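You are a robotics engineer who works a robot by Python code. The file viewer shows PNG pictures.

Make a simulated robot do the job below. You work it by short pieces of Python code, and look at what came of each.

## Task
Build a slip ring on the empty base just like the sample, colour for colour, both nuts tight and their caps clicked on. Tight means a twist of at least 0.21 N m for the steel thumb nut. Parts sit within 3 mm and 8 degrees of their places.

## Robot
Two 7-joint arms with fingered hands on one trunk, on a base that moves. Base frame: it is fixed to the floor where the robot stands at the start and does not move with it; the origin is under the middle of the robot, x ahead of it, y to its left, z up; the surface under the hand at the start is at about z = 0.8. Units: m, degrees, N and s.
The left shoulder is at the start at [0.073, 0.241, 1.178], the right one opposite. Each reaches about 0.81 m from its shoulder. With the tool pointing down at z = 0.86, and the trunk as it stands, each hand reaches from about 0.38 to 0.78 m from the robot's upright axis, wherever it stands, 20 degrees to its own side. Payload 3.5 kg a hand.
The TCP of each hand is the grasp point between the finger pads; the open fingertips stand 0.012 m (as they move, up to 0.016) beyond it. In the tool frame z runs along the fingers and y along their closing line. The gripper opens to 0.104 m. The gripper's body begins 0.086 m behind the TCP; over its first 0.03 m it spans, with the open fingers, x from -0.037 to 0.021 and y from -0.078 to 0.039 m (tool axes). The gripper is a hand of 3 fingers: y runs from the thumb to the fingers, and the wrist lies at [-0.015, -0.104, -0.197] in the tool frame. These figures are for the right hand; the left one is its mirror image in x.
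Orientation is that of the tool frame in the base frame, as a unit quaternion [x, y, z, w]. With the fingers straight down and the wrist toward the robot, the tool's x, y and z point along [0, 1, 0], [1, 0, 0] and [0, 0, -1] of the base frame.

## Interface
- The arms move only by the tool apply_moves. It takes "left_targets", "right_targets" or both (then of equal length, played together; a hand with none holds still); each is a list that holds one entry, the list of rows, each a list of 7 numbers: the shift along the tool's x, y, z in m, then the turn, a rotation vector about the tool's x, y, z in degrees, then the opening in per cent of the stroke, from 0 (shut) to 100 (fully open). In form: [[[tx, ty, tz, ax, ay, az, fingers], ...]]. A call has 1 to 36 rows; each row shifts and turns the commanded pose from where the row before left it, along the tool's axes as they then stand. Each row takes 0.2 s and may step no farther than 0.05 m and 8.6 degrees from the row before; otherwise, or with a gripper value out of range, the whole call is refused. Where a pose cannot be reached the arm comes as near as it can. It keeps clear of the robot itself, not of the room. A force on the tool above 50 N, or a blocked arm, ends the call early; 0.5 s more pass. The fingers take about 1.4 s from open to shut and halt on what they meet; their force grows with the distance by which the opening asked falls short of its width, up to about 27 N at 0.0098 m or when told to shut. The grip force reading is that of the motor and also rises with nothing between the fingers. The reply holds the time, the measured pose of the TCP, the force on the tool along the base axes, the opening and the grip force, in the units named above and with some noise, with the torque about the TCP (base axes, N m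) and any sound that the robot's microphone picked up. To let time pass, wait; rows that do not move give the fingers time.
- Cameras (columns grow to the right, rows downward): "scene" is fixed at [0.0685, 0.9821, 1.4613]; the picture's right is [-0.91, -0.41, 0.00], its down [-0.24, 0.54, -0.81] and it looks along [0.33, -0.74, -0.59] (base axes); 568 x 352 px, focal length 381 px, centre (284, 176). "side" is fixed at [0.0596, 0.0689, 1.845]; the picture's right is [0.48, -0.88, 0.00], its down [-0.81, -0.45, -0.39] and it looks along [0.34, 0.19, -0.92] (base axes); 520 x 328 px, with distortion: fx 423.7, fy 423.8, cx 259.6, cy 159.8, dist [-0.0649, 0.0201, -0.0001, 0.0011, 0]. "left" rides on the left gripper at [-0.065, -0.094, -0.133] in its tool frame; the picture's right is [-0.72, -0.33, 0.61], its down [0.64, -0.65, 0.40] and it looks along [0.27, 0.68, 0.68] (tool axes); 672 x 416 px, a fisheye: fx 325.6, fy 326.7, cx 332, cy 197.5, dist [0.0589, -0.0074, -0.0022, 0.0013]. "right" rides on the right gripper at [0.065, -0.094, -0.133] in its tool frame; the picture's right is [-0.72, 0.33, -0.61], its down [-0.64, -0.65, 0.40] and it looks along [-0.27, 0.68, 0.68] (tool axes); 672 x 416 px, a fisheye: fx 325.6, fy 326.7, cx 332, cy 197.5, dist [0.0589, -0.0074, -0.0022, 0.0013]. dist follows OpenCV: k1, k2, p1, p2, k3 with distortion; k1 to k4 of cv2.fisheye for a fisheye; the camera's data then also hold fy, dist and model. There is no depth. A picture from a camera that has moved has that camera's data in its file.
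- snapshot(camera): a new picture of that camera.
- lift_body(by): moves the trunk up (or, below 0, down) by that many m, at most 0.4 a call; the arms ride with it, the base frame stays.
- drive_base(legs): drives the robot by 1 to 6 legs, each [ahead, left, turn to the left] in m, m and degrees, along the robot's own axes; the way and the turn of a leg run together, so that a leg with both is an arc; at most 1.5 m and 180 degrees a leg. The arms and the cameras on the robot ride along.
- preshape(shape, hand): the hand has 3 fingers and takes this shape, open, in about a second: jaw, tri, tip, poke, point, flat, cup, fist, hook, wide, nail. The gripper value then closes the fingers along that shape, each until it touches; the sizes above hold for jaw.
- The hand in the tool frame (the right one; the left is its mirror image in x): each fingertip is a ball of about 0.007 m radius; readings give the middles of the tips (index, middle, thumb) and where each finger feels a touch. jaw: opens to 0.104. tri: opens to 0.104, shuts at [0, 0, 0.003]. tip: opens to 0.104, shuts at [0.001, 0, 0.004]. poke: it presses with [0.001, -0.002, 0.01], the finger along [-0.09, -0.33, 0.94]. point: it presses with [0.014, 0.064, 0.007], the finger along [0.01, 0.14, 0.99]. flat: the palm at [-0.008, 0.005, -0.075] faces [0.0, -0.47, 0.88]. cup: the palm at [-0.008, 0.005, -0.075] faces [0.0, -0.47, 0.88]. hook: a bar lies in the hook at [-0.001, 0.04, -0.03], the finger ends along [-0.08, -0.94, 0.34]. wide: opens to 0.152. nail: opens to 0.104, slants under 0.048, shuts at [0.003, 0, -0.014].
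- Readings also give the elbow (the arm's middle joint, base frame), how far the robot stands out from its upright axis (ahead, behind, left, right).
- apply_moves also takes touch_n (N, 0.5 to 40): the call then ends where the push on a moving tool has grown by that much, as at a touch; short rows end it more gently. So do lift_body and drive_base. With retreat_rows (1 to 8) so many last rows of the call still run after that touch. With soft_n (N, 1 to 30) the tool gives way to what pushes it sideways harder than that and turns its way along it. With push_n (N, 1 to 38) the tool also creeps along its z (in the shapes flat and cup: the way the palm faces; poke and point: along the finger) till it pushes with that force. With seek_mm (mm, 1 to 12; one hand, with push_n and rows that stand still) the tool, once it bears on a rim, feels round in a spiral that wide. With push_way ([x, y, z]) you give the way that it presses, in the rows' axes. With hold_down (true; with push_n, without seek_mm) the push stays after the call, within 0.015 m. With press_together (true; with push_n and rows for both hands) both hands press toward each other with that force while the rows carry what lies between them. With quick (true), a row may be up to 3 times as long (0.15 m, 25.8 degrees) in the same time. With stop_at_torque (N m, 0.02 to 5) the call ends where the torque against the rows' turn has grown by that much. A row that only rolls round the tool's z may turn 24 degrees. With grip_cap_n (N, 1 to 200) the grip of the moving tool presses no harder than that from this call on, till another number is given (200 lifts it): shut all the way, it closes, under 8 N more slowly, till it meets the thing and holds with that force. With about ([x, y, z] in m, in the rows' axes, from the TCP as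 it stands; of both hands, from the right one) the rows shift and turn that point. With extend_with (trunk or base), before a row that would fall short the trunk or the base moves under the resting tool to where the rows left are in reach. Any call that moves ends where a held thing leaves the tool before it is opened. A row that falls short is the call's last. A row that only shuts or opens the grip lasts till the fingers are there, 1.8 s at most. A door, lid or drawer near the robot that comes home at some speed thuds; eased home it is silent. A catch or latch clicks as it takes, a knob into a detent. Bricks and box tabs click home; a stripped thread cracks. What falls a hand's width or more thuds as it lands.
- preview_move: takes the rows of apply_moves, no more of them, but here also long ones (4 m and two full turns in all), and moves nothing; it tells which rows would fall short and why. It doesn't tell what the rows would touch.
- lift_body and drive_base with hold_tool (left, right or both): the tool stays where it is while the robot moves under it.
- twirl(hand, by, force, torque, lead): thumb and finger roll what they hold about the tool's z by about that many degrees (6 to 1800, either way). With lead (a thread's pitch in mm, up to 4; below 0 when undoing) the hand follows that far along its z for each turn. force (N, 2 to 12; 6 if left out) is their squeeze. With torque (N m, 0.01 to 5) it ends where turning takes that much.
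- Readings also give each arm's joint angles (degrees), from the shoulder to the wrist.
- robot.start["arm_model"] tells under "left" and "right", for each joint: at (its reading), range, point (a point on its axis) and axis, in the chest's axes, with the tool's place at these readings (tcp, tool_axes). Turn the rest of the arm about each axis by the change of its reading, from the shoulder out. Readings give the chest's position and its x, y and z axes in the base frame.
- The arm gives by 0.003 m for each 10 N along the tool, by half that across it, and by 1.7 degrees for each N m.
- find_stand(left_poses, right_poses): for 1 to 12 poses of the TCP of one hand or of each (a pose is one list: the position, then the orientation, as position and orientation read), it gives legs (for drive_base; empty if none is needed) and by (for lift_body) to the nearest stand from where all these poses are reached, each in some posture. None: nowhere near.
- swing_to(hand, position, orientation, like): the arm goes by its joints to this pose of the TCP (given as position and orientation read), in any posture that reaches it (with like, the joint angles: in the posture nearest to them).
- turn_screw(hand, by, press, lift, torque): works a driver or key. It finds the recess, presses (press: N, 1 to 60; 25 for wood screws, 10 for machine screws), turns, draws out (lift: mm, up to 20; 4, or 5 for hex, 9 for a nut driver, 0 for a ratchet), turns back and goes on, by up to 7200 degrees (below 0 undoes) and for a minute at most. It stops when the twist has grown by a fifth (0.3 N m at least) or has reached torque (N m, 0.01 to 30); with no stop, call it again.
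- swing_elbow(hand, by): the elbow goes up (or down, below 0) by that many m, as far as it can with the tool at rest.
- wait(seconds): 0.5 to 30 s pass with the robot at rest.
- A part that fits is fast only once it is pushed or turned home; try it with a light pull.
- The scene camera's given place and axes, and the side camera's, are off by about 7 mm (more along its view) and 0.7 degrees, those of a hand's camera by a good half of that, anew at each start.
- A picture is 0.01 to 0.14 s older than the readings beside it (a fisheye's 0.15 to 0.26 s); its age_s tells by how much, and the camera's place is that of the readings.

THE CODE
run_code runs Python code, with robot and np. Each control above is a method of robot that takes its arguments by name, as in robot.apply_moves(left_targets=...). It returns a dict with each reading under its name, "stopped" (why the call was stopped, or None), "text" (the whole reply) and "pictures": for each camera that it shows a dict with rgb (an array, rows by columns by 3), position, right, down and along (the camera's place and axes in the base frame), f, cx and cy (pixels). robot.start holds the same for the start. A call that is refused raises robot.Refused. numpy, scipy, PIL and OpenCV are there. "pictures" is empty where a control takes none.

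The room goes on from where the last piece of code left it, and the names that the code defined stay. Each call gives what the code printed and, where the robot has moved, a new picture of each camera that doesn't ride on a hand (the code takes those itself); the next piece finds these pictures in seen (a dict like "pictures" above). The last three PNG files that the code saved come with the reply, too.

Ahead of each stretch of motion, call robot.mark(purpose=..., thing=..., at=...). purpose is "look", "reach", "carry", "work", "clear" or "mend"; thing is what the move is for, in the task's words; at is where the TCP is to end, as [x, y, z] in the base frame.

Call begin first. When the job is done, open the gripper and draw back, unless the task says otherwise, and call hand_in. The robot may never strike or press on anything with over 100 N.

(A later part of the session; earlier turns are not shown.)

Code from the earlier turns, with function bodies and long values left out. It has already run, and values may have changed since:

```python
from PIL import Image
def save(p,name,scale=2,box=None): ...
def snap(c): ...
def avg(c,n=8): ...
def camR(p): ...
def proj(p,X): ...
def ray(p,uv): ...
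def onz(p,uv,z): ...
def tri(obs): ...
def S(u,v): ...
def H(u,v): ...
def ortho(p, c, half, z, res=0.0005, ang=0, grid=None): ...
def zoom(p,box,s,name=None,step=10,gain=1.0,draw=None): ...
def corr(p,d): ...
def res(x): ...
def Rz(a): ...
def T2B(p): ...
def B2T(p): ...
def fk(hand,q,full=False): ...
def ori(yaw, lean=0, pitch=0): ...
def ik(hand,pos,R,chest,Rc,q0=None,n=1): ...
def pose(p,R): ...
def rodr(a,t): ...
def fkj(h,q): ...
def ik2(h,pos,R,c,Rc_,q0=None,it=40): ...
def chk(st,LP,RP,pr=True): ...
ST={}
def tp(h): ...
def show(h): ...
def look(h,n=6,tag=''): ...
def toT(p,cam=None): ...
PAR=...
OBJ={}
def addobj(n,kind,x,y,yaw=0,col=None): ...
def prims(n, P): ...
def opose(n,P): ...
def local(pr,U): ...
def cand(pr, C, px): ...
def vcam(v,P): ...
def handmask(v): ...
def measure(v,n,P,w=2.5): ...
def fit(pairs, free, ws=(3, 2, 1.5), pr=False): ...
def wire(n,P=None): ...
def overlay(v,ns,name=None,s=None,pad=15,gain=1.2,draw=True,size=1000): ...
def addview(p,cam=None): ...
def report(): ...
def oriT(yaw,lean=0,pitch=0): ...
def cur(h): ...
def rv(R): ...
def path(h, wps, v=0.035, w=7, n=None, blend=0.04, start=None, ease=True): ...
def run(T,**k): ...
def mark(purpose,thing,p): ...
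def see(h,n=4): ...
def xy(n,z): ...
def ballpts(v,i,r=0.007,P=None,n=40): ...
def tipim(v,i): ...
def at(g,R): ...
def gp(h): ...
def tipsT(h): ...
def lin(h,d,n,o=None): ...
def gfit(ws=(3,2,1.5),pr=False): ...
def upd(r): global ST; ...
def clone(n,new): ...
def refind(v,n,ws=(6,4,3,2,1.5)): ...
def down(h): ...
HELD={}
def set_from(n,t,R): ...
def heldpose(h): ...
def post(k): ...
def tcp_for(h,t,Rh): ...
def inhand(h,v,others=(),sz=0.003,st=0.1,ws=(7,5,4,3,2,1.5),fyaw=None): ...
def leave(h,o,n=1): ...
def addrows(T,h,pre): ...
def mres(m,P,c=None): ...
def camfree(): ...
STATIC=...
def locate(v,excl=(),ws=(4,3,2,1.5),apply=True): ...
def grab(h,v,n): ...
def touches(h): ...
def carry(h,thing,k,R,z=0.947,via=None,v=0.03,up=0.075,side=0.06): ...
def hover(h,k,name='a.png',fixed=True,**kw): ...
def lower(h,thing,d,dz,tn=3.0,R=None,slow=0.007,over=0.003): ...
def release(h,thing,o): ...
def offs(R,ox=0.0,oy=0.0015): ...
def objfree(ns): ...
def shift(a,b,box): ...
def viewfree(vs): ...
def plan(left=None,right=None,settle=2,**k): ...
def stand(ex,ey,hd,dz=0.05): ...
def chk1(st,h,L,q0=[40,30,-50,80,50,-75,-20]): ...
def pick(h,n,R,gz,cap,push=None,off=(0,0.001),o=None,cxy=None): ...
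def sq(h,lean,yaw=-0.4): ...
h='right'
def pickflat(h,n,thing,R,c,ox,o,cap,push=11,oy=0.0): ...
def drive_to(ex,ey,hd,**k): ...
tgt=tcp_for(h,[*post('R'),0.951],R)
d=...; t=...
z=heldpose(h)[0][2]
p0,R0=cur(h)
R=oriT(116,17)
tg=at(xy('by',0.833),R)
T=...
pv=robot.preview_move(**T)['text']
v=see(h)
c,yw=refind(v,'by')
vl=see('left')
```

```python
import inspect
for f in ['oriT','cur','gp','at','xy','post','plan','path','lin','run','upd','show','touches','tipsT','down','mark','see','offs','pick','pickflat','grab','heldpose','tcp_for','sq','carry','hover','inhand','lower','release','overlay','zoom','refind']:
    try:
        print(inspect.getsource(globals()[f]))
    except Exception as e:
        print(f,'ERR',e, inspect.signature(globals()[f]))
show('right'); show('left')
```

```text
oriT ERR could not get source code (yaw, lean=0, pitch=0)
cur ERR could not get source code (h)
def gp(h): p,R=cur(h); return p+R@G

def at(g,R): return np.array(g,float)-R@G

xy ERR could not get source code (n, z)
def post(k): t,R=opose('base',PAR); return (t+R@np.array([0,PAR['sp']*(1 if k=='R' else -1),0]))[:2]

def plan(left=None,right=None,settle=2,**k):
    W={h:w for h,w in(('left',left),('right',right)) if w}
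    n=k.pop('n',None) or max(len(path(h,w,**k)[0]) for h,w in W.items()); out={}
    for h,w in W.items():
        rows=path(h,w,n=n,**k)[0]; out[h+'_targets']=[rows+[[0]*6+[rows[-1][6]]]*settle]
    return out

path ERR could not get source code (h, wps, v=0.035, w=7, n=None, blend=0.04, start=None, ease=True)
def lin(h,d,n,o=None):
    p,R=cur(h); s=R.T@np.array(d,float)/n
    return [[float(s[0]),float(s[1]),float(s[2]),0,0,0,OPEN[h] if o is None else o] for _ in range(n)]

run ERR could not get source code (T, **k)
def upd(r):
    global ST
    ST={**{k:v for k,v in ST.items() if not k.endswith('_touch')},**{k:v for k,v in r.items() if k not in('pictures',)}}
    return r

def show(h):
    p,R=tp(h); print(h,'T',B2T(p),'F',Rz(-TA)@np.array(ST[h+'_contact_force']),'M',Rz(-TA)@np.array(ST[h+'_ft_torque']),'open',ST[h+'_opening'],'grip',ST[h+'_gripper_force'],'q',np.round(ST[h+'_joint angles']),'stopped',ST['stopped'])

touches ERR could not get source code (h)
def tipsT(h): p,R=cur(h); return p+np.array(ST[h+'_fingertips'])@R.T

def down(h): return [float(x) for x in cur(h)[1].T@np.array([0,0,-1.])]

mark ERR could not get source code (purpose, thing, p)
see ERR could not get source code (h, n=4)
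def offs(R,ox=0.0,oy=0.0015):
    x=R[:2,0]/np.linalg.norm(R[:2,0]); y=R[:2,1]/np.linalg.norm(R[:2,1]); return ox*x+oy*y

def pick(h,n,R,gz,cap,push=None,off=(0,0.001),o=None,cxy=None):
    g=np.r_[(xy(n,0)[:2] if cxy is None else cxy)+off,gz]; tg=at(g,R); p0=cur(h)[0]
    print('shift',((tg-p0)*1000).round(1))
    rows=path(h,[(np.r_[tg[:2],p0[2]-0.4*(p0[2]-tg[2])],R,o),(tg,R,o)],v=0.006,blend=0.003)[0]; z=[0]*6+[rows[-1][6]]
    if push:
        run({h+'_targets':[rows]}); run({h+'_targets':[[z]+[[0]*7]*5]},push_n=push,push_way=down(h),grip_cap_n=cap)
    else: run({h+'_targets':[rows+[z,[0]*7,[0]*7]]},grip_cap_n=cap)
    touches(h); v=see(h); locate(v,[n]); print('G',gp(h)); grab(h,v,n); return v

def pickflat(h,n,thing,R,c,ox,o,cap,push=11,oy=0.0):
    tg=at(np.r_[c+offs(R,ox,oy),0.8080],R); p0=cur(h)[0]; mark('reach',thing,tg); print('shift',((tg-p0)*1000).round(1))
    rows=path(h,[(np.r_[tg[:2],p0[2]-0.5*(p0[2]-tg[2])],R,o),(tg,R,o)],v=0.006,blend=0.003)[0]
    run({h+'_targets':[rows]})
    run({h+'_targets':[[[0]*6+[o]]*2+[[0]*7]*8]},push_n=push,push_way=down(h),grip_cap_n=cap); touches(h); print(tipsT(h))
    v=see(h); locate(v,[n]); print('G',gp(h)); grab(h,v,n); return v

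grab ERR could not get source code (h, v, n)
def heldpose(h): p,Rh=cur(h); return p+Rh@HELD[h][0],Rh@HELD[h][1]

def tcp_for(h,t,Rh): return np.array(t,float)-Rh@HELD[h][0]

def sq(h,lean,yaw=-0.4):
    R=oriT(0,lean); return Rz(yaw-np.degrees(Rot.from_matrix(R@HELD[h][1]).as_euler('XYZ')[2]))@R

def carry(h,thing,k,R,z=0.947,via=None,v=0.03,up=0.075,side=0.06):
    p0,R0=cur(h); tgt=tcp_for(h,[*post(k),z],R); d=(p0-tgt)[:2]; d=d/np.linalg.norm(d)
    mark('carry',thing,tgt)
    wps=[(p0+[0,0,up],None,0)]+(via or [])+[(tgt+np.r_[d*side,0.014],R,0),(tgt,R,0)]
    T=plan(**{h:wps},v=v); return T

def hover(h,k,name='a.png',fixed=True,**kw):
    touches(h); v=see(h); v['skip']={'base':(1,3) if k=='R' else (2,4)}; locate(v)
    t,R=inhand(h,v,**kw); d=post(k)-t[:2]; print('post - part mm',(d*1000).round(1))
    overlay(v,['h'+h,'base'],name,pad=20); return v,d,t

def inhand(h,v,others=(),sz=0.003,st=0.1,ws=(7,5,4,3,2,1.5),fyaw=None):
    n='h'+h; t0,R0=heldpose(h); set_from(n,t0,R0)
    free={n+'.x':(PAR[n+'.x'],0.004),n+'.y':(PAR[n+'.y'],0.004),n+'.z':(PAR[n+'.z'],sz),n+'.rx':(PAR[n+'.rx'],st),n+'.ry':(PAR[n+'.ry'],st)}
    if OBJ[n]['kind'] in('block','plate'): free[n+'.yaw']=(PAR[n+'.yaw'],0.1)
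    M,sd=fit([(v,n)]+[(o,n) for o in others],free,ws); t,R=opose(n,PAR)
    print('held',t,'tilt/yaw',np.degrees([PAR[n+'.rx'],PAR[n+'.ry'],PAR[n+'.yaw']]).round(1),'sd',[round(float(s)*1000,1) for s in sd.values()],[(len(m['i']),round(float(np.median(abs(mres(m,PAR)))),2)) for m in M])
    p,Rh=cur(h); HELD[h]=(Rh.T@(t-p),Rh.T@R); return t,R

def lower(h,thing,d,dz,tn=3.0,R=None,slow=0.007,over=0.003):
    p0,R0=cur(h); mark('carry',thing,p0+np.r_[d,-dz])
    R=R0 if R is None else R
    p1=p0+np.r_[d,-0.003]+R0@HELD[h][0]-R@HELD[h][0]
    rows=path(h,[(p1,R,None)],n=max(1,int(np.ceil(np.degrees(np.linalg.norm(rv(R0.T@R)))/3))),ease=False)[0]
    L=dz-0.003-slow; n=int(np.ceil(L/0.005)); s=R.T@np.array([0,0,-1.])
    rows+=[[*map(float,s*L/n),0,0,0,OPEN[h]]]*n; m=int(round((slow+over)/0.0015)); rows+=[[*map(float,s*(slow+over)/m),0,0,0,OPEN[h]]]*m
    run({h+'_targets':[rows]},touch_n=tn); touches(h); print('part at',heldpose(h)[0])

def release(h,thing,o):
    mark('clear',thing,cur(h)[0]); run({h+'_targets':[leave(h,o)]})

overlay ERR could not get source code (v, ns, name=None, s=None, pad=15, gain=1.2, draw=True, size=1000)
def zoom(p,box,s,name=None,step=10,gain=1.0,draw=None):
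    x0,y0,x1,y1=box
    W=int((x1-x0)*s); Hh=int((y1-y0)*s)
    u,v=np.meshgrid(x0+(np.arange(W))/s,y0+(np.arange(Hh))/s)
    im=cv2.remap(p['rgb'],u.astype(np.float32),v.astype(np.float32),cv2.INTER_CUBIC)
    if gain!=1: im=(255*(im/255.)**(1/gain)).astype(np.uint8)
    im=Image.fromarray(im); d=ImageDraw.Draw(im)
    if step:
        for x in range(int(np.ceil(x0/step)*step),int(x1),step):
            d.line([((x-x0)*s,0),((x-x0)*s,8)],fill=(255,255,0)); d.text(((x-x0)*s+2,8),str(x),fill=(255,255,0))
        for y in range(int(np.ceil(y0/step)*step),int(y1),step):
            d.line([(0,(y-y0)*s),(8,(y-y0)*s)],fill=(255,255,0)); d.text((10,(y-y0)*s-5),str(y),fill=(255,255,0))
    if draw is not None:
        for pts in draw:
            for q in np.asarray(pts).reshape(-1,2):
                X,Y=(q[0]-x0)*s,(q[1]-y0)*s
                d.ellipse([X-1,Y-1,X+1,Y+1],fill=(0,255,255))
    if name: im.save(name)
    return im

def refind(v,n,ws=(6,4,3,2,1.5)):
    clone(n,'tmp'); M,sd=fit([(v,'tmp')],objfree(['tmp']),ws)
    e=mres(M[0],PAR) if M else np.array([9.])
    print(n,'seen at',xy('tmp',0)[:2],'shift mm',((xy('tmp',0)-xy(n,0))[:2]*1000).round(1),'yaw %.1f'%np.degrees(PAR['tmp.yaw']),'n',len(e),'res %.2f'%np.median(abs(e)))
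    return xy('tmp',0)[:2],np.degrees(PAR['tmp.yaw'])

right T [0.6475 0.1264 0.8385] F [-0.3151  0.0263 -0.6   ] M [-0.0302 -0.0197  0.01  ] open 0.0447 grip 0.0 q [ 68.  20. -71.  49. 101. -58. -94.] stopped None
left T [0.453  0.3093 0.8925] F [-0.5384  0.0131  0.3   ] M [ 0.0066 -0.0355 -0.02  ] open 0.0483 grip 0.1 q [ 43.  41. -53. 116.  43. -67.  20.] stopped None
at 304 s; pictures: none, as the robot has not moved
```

```python
h='right'
v=see(h); locate(v,['by']); c,yw=refind(v,'by'); overlay(v,['tmp'],'a.png',pad=70)
Image.fromarray(v['rgb']).save('b.png')
print(gp(h), tipsT(h)); print(HELD['right'])
import dis
print(oriT(116,17).round(3))
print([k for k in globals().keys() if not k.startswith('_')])
```

```text
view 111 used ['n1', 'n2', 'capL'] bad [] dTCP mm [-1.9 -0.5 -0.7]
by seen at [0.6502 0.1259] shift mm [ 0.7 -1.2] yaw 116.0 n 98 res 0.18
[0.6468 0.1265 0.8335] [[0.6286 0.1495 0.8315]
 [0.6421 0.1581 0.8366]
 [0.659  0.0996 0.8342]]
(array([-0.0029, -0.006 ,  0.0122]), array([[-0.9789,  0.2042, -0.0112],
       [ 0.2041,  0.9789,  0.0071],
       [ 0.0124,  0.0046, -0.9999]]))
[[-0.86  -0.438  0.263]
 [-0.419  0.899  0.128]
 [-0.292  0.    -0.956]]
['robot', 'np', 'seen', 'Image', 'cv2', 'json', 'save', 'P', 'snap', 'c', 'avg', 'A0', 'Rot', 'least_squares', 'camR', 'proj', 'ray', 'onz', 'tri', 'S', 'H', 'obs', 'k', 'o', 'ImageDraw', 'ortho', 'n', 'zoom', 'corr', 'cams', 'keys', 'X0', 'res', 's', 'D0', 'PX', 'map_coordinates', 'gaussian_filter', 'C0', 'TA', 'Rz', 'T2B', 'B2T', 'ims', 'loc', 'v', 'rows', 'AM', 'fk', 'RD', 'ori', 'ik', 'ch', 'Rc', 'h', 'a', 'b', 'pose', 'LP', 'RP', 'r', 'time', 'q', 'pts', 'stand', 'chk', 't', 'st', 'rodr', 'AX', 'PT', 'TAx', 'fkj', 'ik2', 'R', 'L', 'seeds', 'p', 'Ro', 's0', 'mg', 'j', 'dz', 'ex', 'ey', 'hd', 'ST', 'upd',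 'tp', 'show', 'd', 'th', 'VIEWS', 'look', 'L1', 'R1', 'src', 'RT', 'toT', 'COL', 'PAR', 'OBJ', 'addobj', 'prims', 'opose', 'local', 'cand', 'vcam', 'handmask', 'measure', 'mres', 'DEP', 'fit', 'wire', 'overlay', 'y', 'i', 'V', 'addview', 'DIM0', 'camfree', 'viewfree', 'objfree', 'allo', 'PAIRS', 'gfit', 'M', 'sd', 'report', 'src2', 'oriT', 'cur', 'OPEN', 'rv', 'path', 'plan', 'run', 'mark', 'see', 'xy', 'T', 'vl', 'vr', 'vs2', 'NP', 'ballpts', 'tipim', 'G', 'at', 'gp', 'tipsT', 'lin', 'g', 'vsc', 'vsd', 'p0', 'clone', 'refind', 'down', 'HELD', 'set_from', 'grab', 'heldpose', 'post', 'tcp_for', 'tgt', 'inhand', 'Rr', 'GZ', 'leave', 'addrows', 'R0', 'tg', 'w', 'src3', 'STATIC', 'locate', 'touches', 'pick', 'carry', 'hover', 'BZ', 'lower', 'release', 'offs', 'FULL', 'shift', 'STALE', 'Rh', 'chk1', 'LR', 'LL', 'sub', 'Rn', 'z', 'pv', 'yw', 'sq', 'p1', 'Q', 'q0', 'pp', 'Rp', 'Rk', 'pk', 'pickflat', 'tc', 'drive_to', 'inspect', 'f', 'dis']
at 304 s; pictures: a.png, b.png
```

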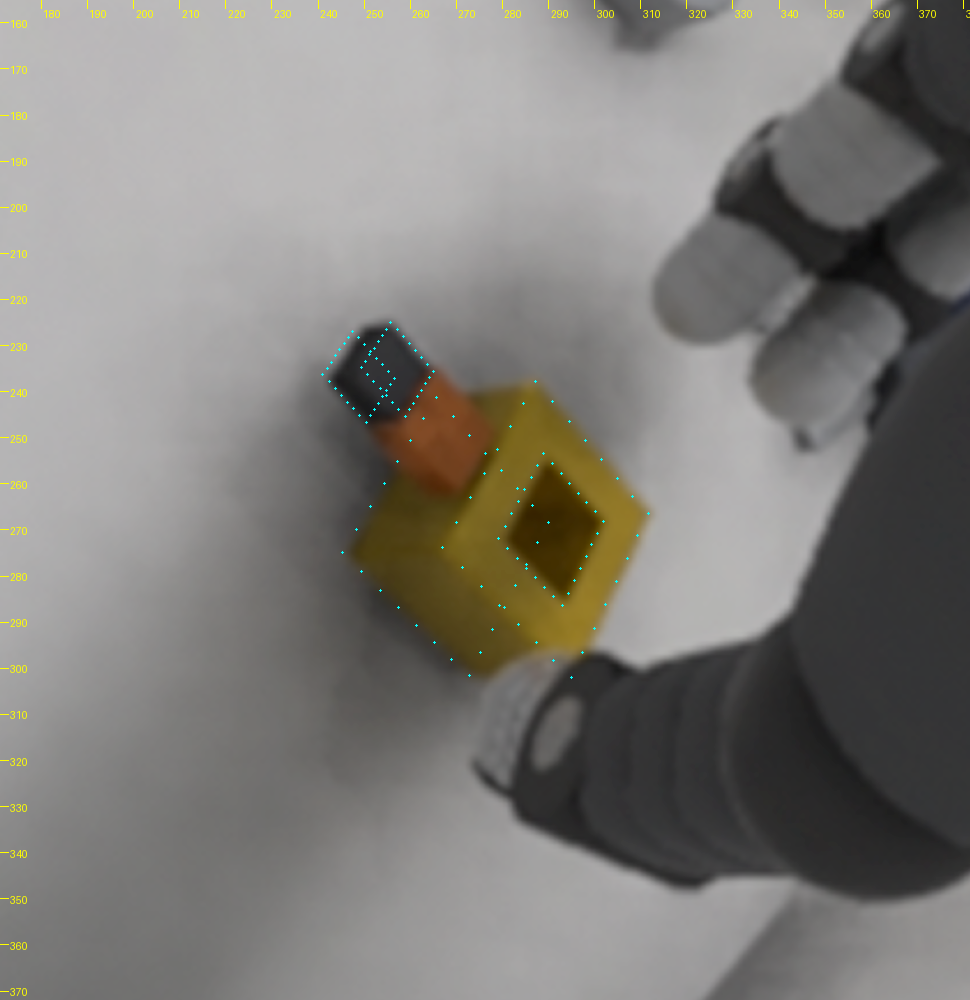

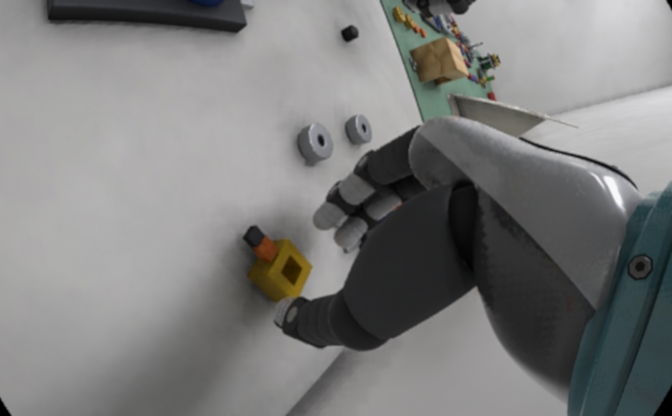

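```python
R=oriT(yw,17); mark('reach','yellow brush block',at(np.r_[c+offs(R,0.0012,0.001),0.8118],R))
v=pick('right','by',R,0.8118,10,off=offs(R,0.0012,0.001),cxy=c)
print(HELD['right']); overlay(v,['hright'],'a.png',pad=50)
R=sq('right',17); p0,R0=cur('right'); print(R.round(3))
print(robot.preview_move.__doc__)
```

```text
shift [  1.8  -0.2 -21.7]
right T [0.6502 0.1263 0.8167] F [ 0.0525 -0.1313  0.2   ] M [ 0.0144 -0.0171  0.02  ] open 0.0222 grip 10.5 q [ 66.  17. -69.  43. 102. -58. -99.] stopped None
["right joints allow a turn about the tool's z of: [30.0, -10.0]"]
touch [[0.0058, 0.0132, 0.0039], [-0.0112, 0.0121, 0.0048], [-0.0001, -0.0146, 0.0028]] tips [[0.0046, 0.0176, 0.0042], [-0.0098, 0.0168, 0.0043], [0.0009, -0.0188, 0.0035]]
view 112 used ['n1', 'n2', 'capL'] bad [] dTCP mm [-1.6  0.  -0.2]
G [0.6498 0.1269 0.8122]
by seen at [0.6507 0.125 ] shift mm [ 1.2 -2.2] yaw 112.6 n 41 res 0.34
in hand [ 0.0034 -0.0021  0.0156]
(array([ 0.0034, -0.0021,  0.0156]), array([[-0.055 ,  0.9539, -0.2949],
       [ 0.9983,  0.0582,  0.0022],
       [ 0.0193, -0.2943, -0.9555]]))
[[-0.049  0.999  0.015]
 [ 0.955  0.051 -0.292]
 [-0.292  0.    -0.956]]
None
at 307 s; pictures: scene, side, a.png
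```

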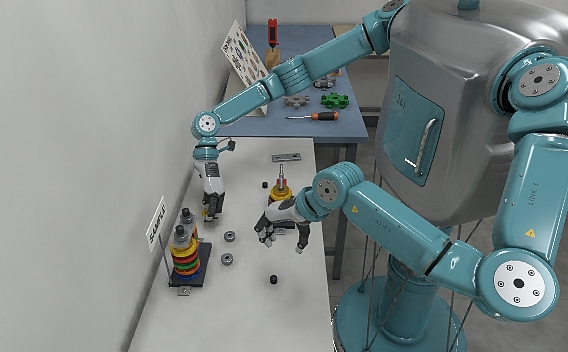

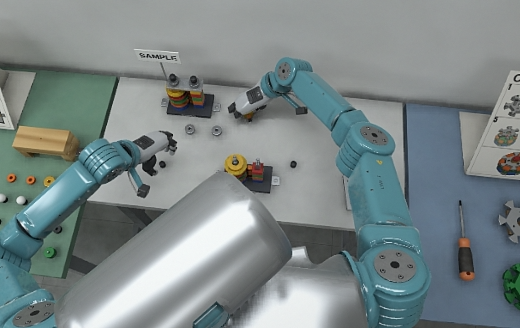

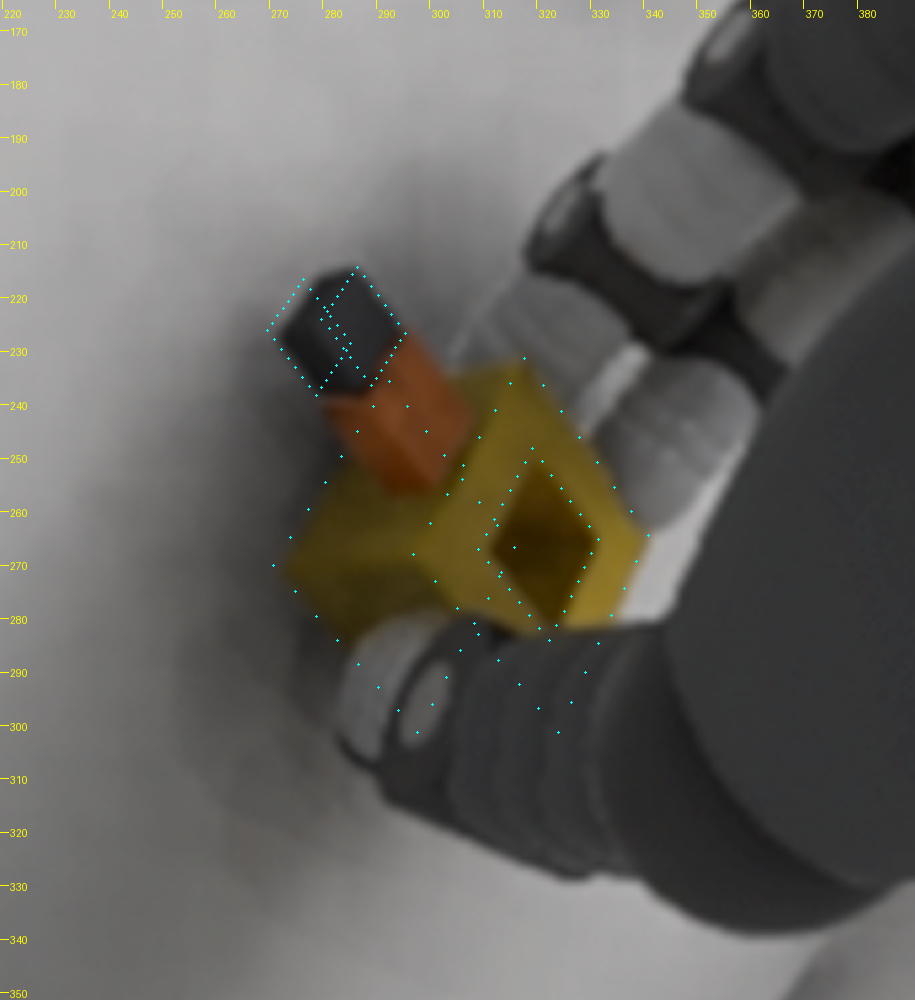

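```python
p0,R0=cur('right'); tgt=tcp_for('right',[*post('S'),0.948],R); print(p0,tgt)
Rm=oriT(60,17)
wps=[(p0+[-0.004,0,0.03],None,0),(np.array([0.615,0.105,0.915]),oriT(100,17),0),(np.array([0.55,0.08,0.975]),oriT(40,17),0),(tgt+[0.035,0,0.014],R,0),(tgt,R,0)]
T=plan(right=wps,v=0.03); print(len(T['right_targets'][0]))
pv=robot.preview_move(**T); print(pv['text'])
```

```text
[0.6486 0.1263 0.8165] [0.4604 0.078  0.9639]
23
every row is in reach
right fingertips at the last pose, as now bent (base frame): [[0.409, 0.266, 0.958], [0.414, 0.251, 0.963], [0.377, 0.246, 0.96]]
at 307 s; pictures: scene, side
```

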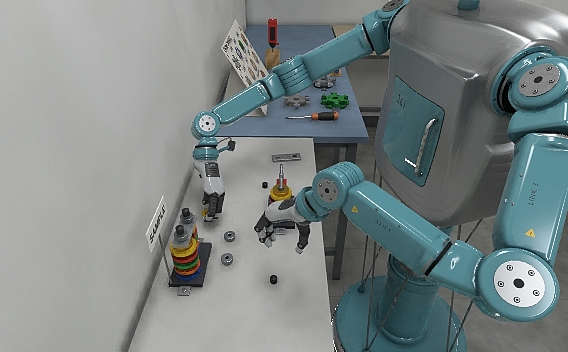

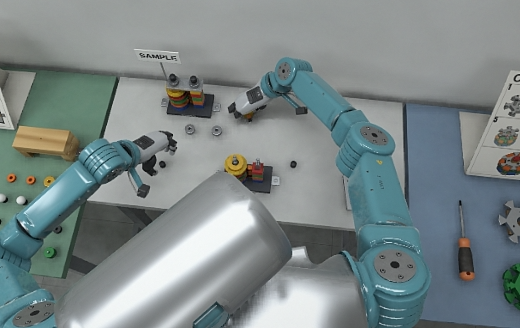

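```python
mark('carry','yellow brush block',tgt); run(T); v,d,t=hover('right','S')
```

```text
right T [0.4612 0.0801 0.965 ] F [1.2868 0.2101 0.    ] M [-0.0131 -0.0053  0.    ] open 0.0211 grip 10.2 q [  87.   20.  -97.  123.   48. -115.  104.] stopped None
["right joints allow a turn about the tool's z of: [70.0, -260.0]"]
touch [[0.0061, 0.0119, 0.0046], [-0.0103, 0.0112, 0.0024], [0.0003, -0.0141, 0.0032]] tips [[0.0051, 0.0168, 0.0045], [-0.0098, 0.0168, 0.0043], [0.0, -0.0196, 0.0025]]
view 113 used ['base', 'n1', 'n2', 'capR'] bad [] dTCP mm [-1.  -1.9 -0.5]
held [0.4575 0.0768 0.9479] tilt/yaw [ 0.4  0.7 -0.1] sd [0.7, 1.0, 1.0, 17.8, 26.8, 26.0] [(50, 0.17)]
post - part mm [ 0.8 -0.1]
at 312 s; pictures: scene, side, a.png
```

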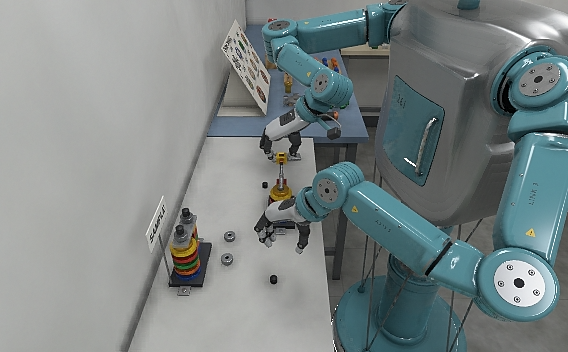

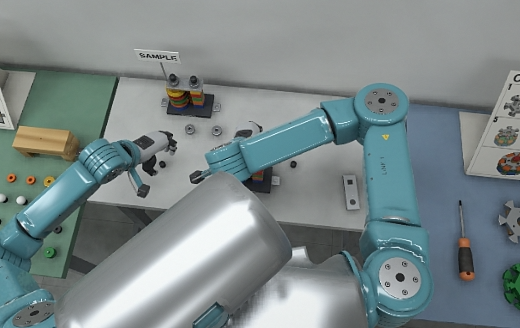

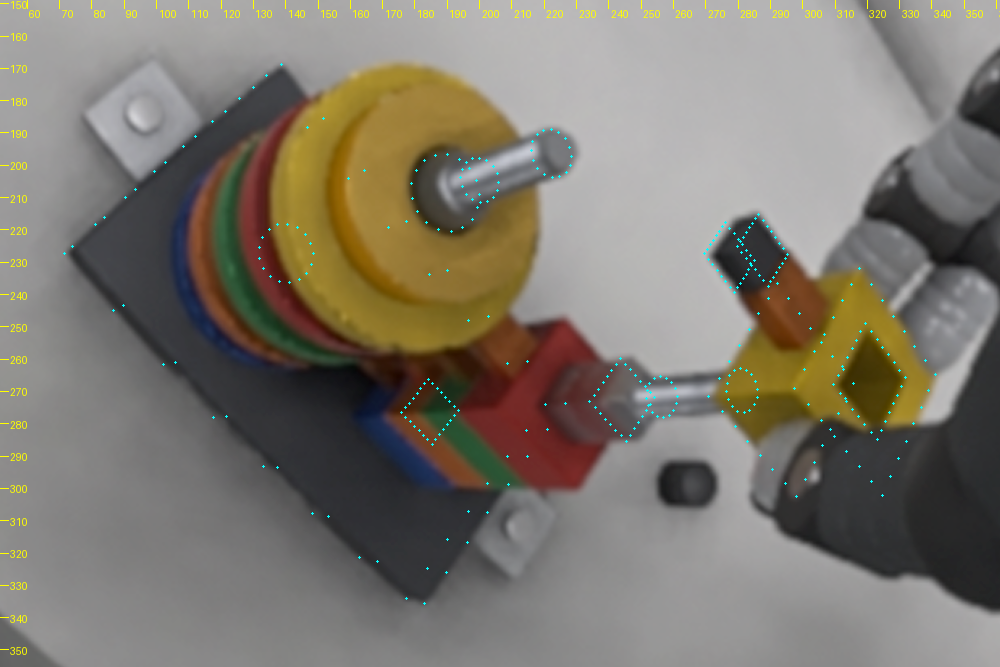

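```python
lower('right','yellow brush block',d,t[2]-0.8845)
v=see('right'); locate(v); t,Rr=inhand('right',v); overlay(v,['hright','base'],'a.png',pad=20)
```

```text
right T [0.4626 0.08   0.9228] F [-1.9171  0.6041 -0.8   ] M [ 0.0368  0.0604 -0.04  ] open 0.0215 grip 10.0 q [  95.   17. -112.  120.   51. -103.  114.] stopped stopped in row 11 (right hand): the force on the tool changed by as much as was asked; the commanded pose now lies on the row's line, as far along as the tool got
["right joints allow a turn about the tool's z of: [70.0, -260.0]", "stopped in row 11 (right hand): the force on the tool changed by as much as was asked; the commanded pose now lies on the row's line, as far along as the tool got"]
touch [[0.0075, 0.012, 0.0036], [-0.0103, 0.0106, 0.0034], [-0.0005, -0.0152, 0.0034]] tips [[0.0069, 0.0169, 0.0048], [-0.0105, 0.0164, 0.0033], [0.0013, -0.0191, 0.0026]]
part at [0.4599 0.0786 0.9062]
view 114 used ['base', 'n2'] bad ['capR'] dTCP mm [ 0.2  0.4 -0.5]
held [0.4576 0.0772 0.9068] tilt/yaw [ 1.3 -1.  -0.8] sd [0.8, 1.0, 1.1, 25.6, 41.8, 30.5] [(33, 0.15)]
at 314 s; pictures: scene, side, a.png
```

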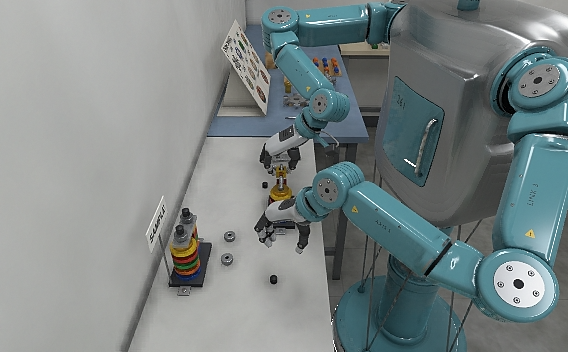

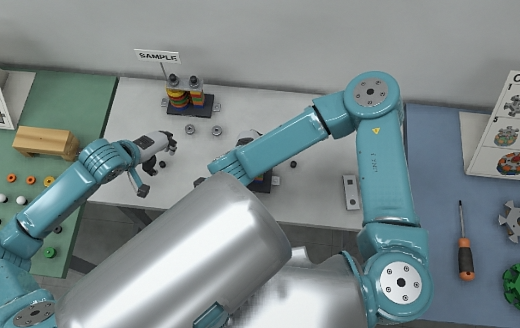

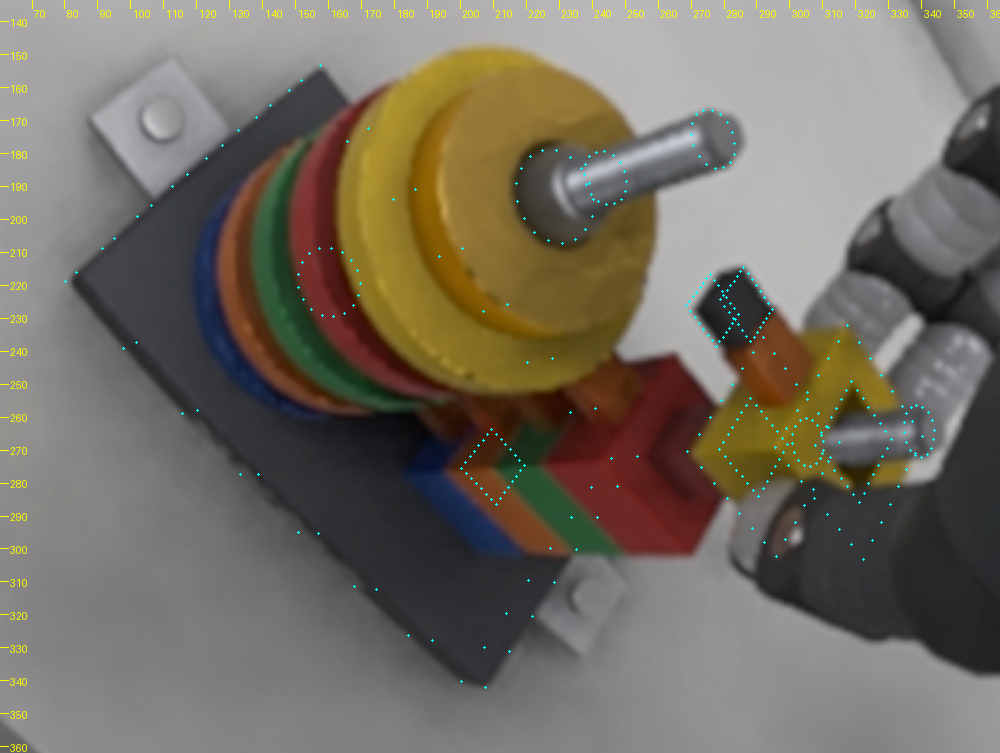

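```python
print(post('S')-t[:2]); lower('right','yellow brush block',np.array([-0.0008,0.0]),t[2]-0.8845,tn=4.0)
v=see('right'); locate(v); t,Rr=inhand('right',v); overlay(v,['hright','base'],'a.png',pad=20)
```

```text
[ 0.0007 -0.0005]
right T [0.4639 0.0794 0.9009] F [-0.3808  0.3808  1.3   ] M [-0.0499  0.0105 -0.03  ] open 0.0215 grip 10.1 q [  92.   16. -114.  118.   48. -102.  114.] stopped stopped in row 11 (right hand): the force on the tool changed by as much as was asked; the commanded pose now lies on the row's line, as far along as the tool got
["right joints allow a turn about the tool's z of: [70.0, -260.0]", "stopped in row 11 (right hand): the force on the tool changed by as much as was asked; the commanded pose now lies on the row's line, as far along as the tool got"]
touch [[0.007, 0.0123, 0.0027], [-0.0115, 0.0109, 0.0024], [0.0002, -0.015, 0.003]] tips [[0.0067, 0.0163, 0.0041], [-0.0105, 0.0164, 0.0033], [0.0003, -0.0201, 0.0029]]
part at [0.4587 0.0761 0.8854]
view 115 used ['base', 'n2'] bad [] dTCP mm [-0.1 -0.2 -1.2]
held [0.4589 0.0754 0.883 ] tilt/yaw [ 2.2  0.2 -0.3] sd [0.9, 1.2, 1.2, 30.6, 42.3, 38.7] [(30, 0.14)]
at 317 s; pictures: scene, side, a.png
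```

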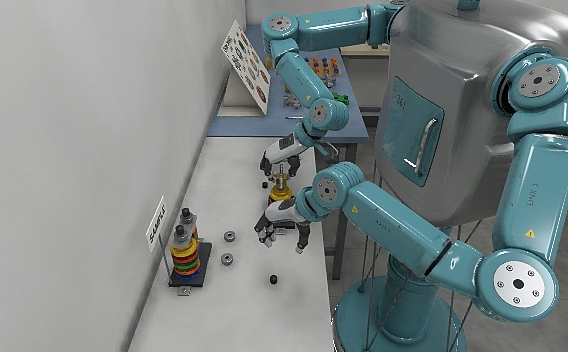

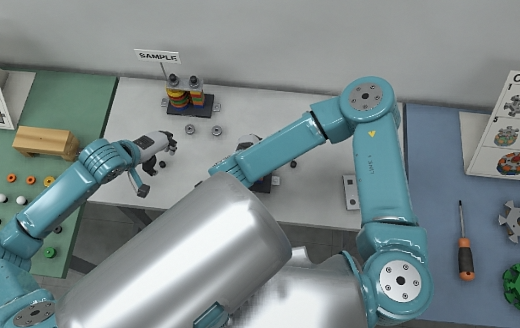

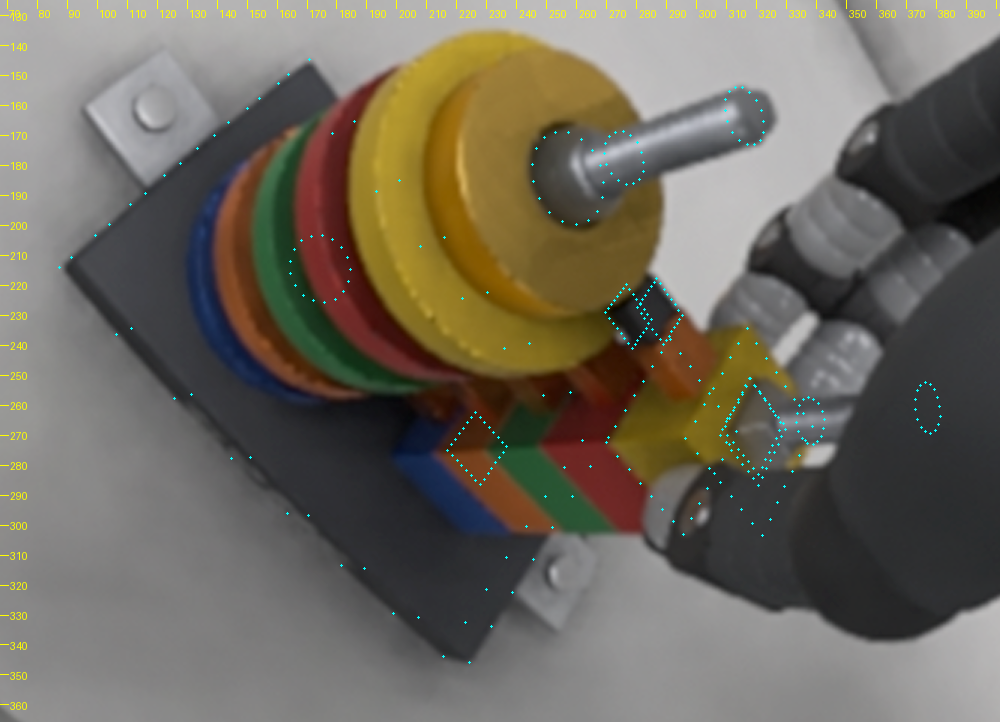

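```python
print(PAR['plate.x'],PAR['plate.y'],np.degrees(PAR['plate.yaw']),OBJ['plate'],{k:round(v,4) for k,v in PAR.items() if '.' not in k})
p0,R0=cur('right'); Rp=oriT(98.2,0); tg=at([PAR['plate.x'],PAR['plate.y'],0.835],Rp)
wps=[(p0+[0,0,0.025],None,46),(p0+[0,-0.04,0.06],oriT(8,10),46),(np.array([0.448,-0.10,0.925]),oriT(65,0),48),(tg+[0,0,0.025],Rp,48),(tg,Rp,48)]
T=plan(right=wps,v=0.03); print(len(T['right_targets'][0]))
pv=robot.preview_move(**T); print(pv['text']); print(leave('right',44))
```

```text
0.44494054326070154 -0.1650512193599733 98.16727800236502 {'kind': 'plate', 'col': None} {'tz': 0.8006, 'dR': 0.0268, 'dH': 0.0076, 'dr': 0.0077, 'rR': 0.0197, 'rH': 0.0095, 'rr': 0.0081, 'bW': 0.0128, 'bH': 0.0182, 'bh': 0.0065, 'bL': 0.0328, 'bw': 0.004, 'baseW': 0.0356, 'baseL': 0.0617, 'baseH': 0.011, 'pr': 0.007, 'ps': 0.0058, 'sr': 0.0038, 'sp': 0.027, 'pH': 0.095, 'sH': 0.125, 'nR': 0.0134, 'nH': 0.0134, 'nr': 0.0036, 'cR': 0.0076, 'cH': 0.0127, 'plW': 0.0161, 'plL': 0.0457, 'plH': 0.0084, 'plr': 0.0069, 'pls': 0.0065, 'bev': -0.0007, 'zb': 0.0012, 'zb2': 0.0013}
21
right hand would fall short: row 8 (row 8: joint 4 at its end (1 is at the shoulder); short by 0.018 m and 7.0 degrees; another posture of the arm reaches the last pose; with extend_with the robot looks for a place from which the rows are in reach)
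right fingertips at the last pose, as now bent (base frame): [[0.458, 0.032, 0.837], [0.474, 0.041, 0.838], [0.483, 0.005, 0.838]]
[[0, 0, 0, 0, 0, 0, 44]]
at 317 s; pictures: scene, side
```

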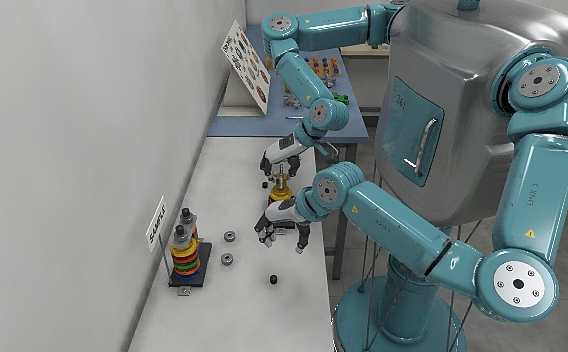

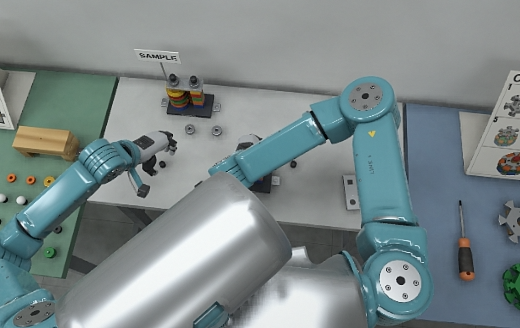

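```python
wps=[(p0+[0,0,0.025],None,46),(p0+[0.01,-0.03,0.055],oriT(20,12),46),(np.array([0.485,-0.06,0.925]),oriT(65,3),48),(tg+[0.005,0.005,0.03],Rp,48),(tg,Rp,48)]
T=plan(right=wps,v=0.03); print(len(T['right_targets'][0]))
pv=robot.preview_move(**T); print(pv['text'])
Rq=oriT(-0.4,0); mid=(post('R')+post('S'))/2
for z in (0.955,0.912):
    w2=[(tg+[0,0,0.0],Rp,48),(np.array([0.49,-0.07,0.92]),oriT(70,0),48),(np.r_[mid+[0.02,-0.05],0.97],oriT(20,0),48),(np.r_[mid,0.96],Rq,48),(np.r_[mid,z],Rq,48)]
    rows=path('right',wps+w2[1:],v=0.07,w=14)[0]; print(len(rows))
    pv=robot.preview_move(right_targets=[rows]); print(pv['text'])
```

```text
20
every row is in reach
right fingertips at the last pose, as now bent (base frame): [[0.458, 0.032, 0.837], [0.474, 0.041, 0.838], [0.483, 0.005, 0.838]]
17
every row is in reach
right fingertips at the last pose, as now bent (base frame): [[0.392, 0.287, 0.951], [0.399, 0.271, 0.952], [0.361, 0.267, 0.952]]
18
every row is in reach
right fingertips at the last pose, as now bent (base frame): [[0.392, 0.287, 0.908], [0.399, 0.271, 0.909], [0.361, 0.267, 0.909]]
at 317 s; pictures: scene, side
```

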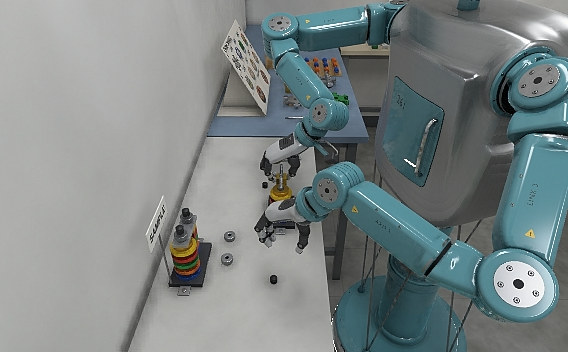

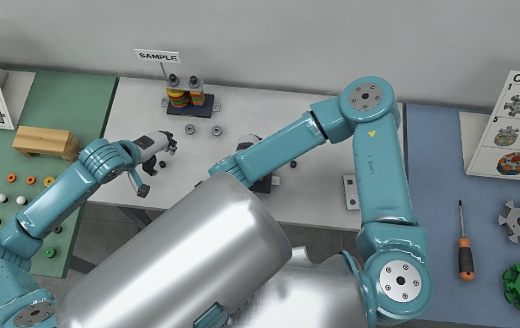

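```python
release('right','yellow brush block',44)
PAR['by.x'],PAR['by.y']=post('S'); PAR['by.z']=0.8845; PAR['by.yaw']=np.radians(-0.4)
p0,R0=cur('right')
wps=[(p0+[0,0,0.025],None,46),(p0+[0.01,-0.03,0.055],oriT(20,12),46),(np.array([0.485,-0.06,0.925]),oriT(65,3),48),(tg+[0.005,0.005,0.03],Rp,48),(tg,Rp,48)]
T=plan(right=wps,v=0.03); mark('reach','bridge plate',tg); run(T)
v=see('right'); locate(v,['plate']); c,yw=refind(v,'plate'); overlay(v,['tmp'],'a.png',pad=40); Image.fromarray(v['rgb']).save('b.png')
```

```text
right T [0.463  0.0784 0.9009] F [-0.0394  0.6697 -0.4   ] M [-0.0184  0.0079 -0.02  ] open 0.0434 grip 0.2 q [  92.   16. -114.  118.   48. -102.  114.] stopped None
["right joints allow a turn about the tool's z of: [70.0, -260.0]"]
right T [ 0.4439 -0.1681  0.8381] F [ 0.0263 -0.4464  0.3   ] M [ 0.0171  0.0144 -0.03  ] open 0.0479 grip 0.0 q [  94.   82. -126.  109.  123.  -39.  -85.] stopped None
["right joints allow a turn about the tool's z of: [30.0, -170.0]"]
view 116 used ['base'] bad [] dTCP mm [-0.6 -0.1 -0.6]
plate seen at [ 0.4469 -0.1675] shift mm [ 2.  -2.5] yaw 98.5 n 47 res 0.20
at 323 s; pictures: scene, side, a.png, b.png
```

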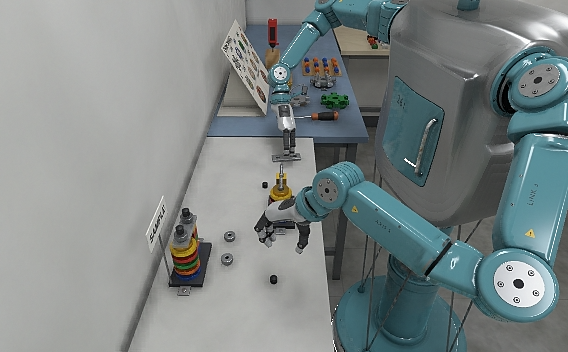

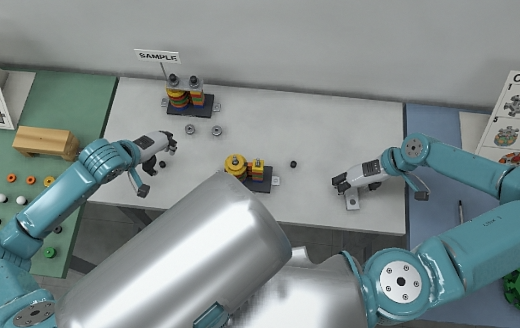

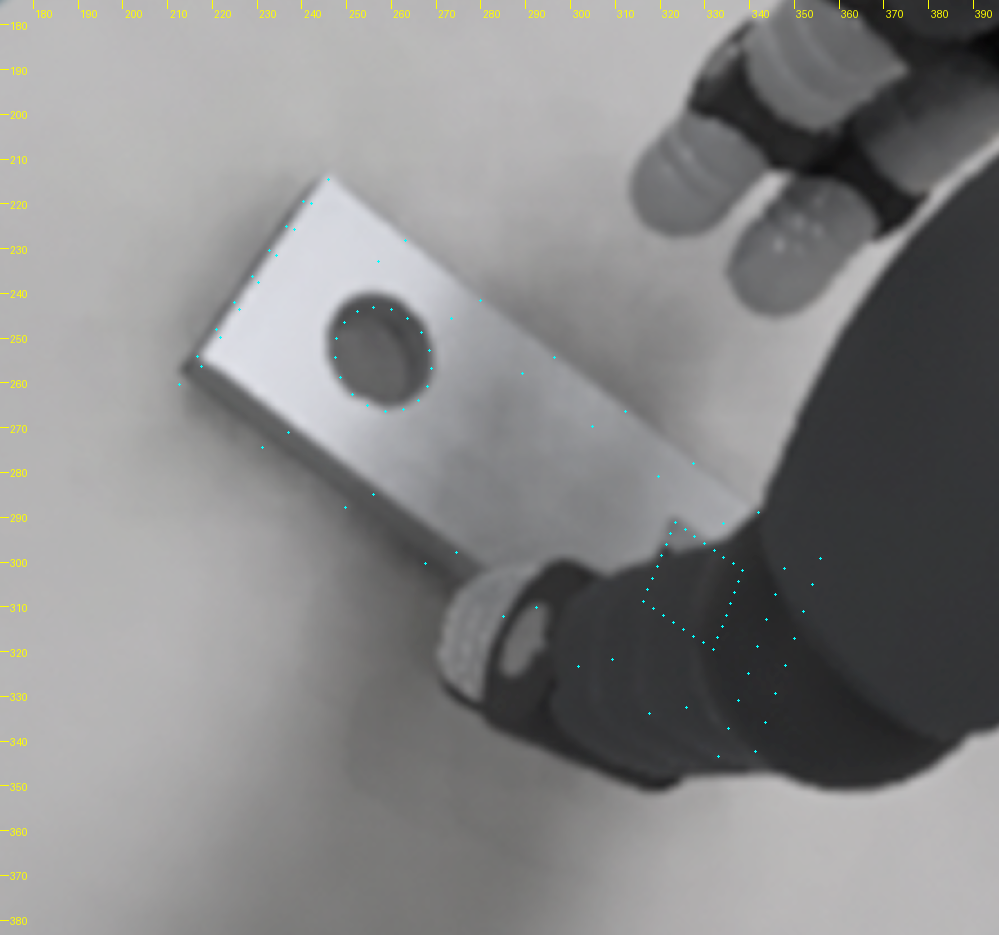

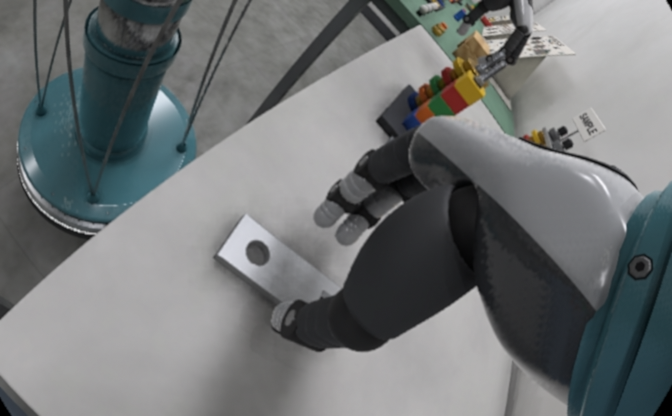

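```python
zoom(v,(200,200,300,310),9,'a.png',gain=1.2)
vl=see('left'); locate(vl); Image.fromarray(vl['rgb']).save('b.png')
print(type(v),v.keys()); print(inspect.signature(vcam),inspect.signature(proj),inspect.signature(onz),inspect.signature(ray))
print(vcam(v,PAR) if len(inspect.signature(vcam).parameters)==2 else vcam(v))
```

```text
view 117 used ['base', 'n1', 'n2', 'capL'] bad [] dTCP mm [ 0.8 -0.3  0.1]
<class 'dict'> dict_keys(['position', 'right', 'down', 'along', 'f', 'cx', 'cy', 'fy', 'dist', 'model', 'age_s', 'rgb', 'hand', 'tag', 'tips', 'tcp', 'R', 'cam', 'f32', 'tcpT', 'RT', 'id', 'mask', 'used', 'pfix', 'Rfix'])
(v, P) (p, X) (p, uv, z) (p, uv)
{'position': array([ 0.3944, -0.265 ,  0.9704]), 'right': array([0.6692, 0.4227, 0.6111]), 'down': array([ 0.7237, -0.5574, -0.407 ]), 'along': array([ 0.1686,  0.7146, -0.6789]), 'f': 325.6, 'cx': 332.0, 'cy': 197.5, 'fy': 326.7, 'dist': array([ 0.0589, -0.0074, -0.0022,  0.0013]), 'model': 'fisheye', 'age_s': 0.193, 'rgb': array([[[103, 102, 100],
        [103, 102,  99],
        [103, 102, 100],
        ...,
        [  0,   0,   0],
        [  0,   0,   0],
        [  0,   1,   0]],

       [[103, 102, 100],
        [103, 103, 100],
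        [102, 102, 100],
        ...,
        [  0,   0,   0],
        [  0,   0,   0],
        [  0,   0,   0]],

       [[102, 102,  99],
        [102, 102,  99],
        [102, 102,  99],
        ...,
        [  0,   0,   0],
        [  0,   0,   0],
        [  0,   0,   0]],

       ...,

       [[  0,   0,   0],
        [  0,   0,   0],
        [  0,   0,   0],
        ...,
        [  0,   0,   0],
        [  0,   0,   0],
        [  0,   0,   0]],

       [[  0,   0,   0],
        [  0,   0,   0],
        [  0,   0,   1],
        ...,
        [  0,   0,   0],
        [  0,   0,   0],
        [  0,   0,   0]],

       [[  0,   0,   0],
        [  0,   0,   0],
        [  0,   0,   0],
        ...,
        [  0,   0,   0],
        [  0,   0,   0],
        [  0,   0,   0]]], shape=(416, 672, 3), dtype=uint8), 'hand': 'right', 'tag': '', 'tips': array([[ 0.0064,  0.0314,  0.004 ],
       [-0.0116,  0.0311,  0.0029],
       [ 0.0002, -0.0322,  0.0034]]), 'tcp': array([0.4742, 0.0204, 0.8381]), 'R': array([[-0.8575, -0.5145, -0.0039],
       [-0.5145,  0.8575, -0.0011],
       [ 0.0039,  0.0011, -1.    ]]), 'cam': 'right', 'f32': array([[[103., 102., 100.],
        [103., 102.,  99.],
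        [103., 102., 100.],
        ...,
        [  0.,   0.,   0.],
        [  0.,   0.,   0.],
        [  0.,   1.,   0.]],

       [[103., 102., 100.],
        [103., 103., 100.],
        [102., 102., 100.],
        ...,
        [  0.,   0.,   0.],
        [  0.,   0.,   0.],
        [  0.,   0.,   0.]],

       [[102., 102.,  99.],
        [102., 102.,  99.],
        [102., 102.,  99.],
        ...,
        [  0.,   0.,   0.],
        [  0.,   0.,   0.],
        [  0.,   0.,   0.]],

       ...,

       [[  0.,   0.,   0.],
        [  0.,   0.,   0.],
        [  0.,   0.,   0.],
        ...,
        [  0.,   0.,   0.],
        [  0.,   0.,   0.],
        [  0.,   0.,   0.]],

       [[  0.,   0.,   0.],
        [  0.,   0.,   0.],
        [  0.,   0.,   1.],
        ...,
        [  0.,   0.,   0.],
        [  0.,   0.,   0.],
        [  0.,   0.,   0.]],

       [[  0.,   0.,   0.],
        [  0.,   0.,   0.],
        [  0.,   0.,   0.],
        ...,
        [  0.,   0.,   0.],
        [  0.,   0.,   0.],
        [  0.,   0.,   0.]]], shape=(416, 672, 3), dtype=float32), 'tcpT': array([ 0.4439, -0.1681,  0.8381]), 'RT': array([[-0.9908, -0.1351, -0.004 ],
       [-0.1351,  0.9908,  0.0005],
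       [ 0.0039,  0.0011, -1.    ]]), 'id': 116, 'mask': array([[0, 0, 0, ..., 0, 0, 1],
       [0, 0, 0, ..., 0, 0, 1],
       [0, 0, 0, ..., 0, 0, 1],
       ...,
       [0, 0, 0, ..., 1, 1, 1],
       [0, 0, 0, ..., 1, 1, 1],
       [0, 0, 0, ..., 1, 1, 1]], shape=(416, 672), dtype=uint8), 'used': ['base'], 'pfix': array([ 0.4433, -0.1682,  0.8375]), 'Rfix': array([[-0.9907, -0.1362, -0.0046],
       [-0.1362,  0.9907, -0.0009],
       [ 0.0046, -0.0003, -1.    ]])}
at 323 s; pictures: a.png, b.png
```

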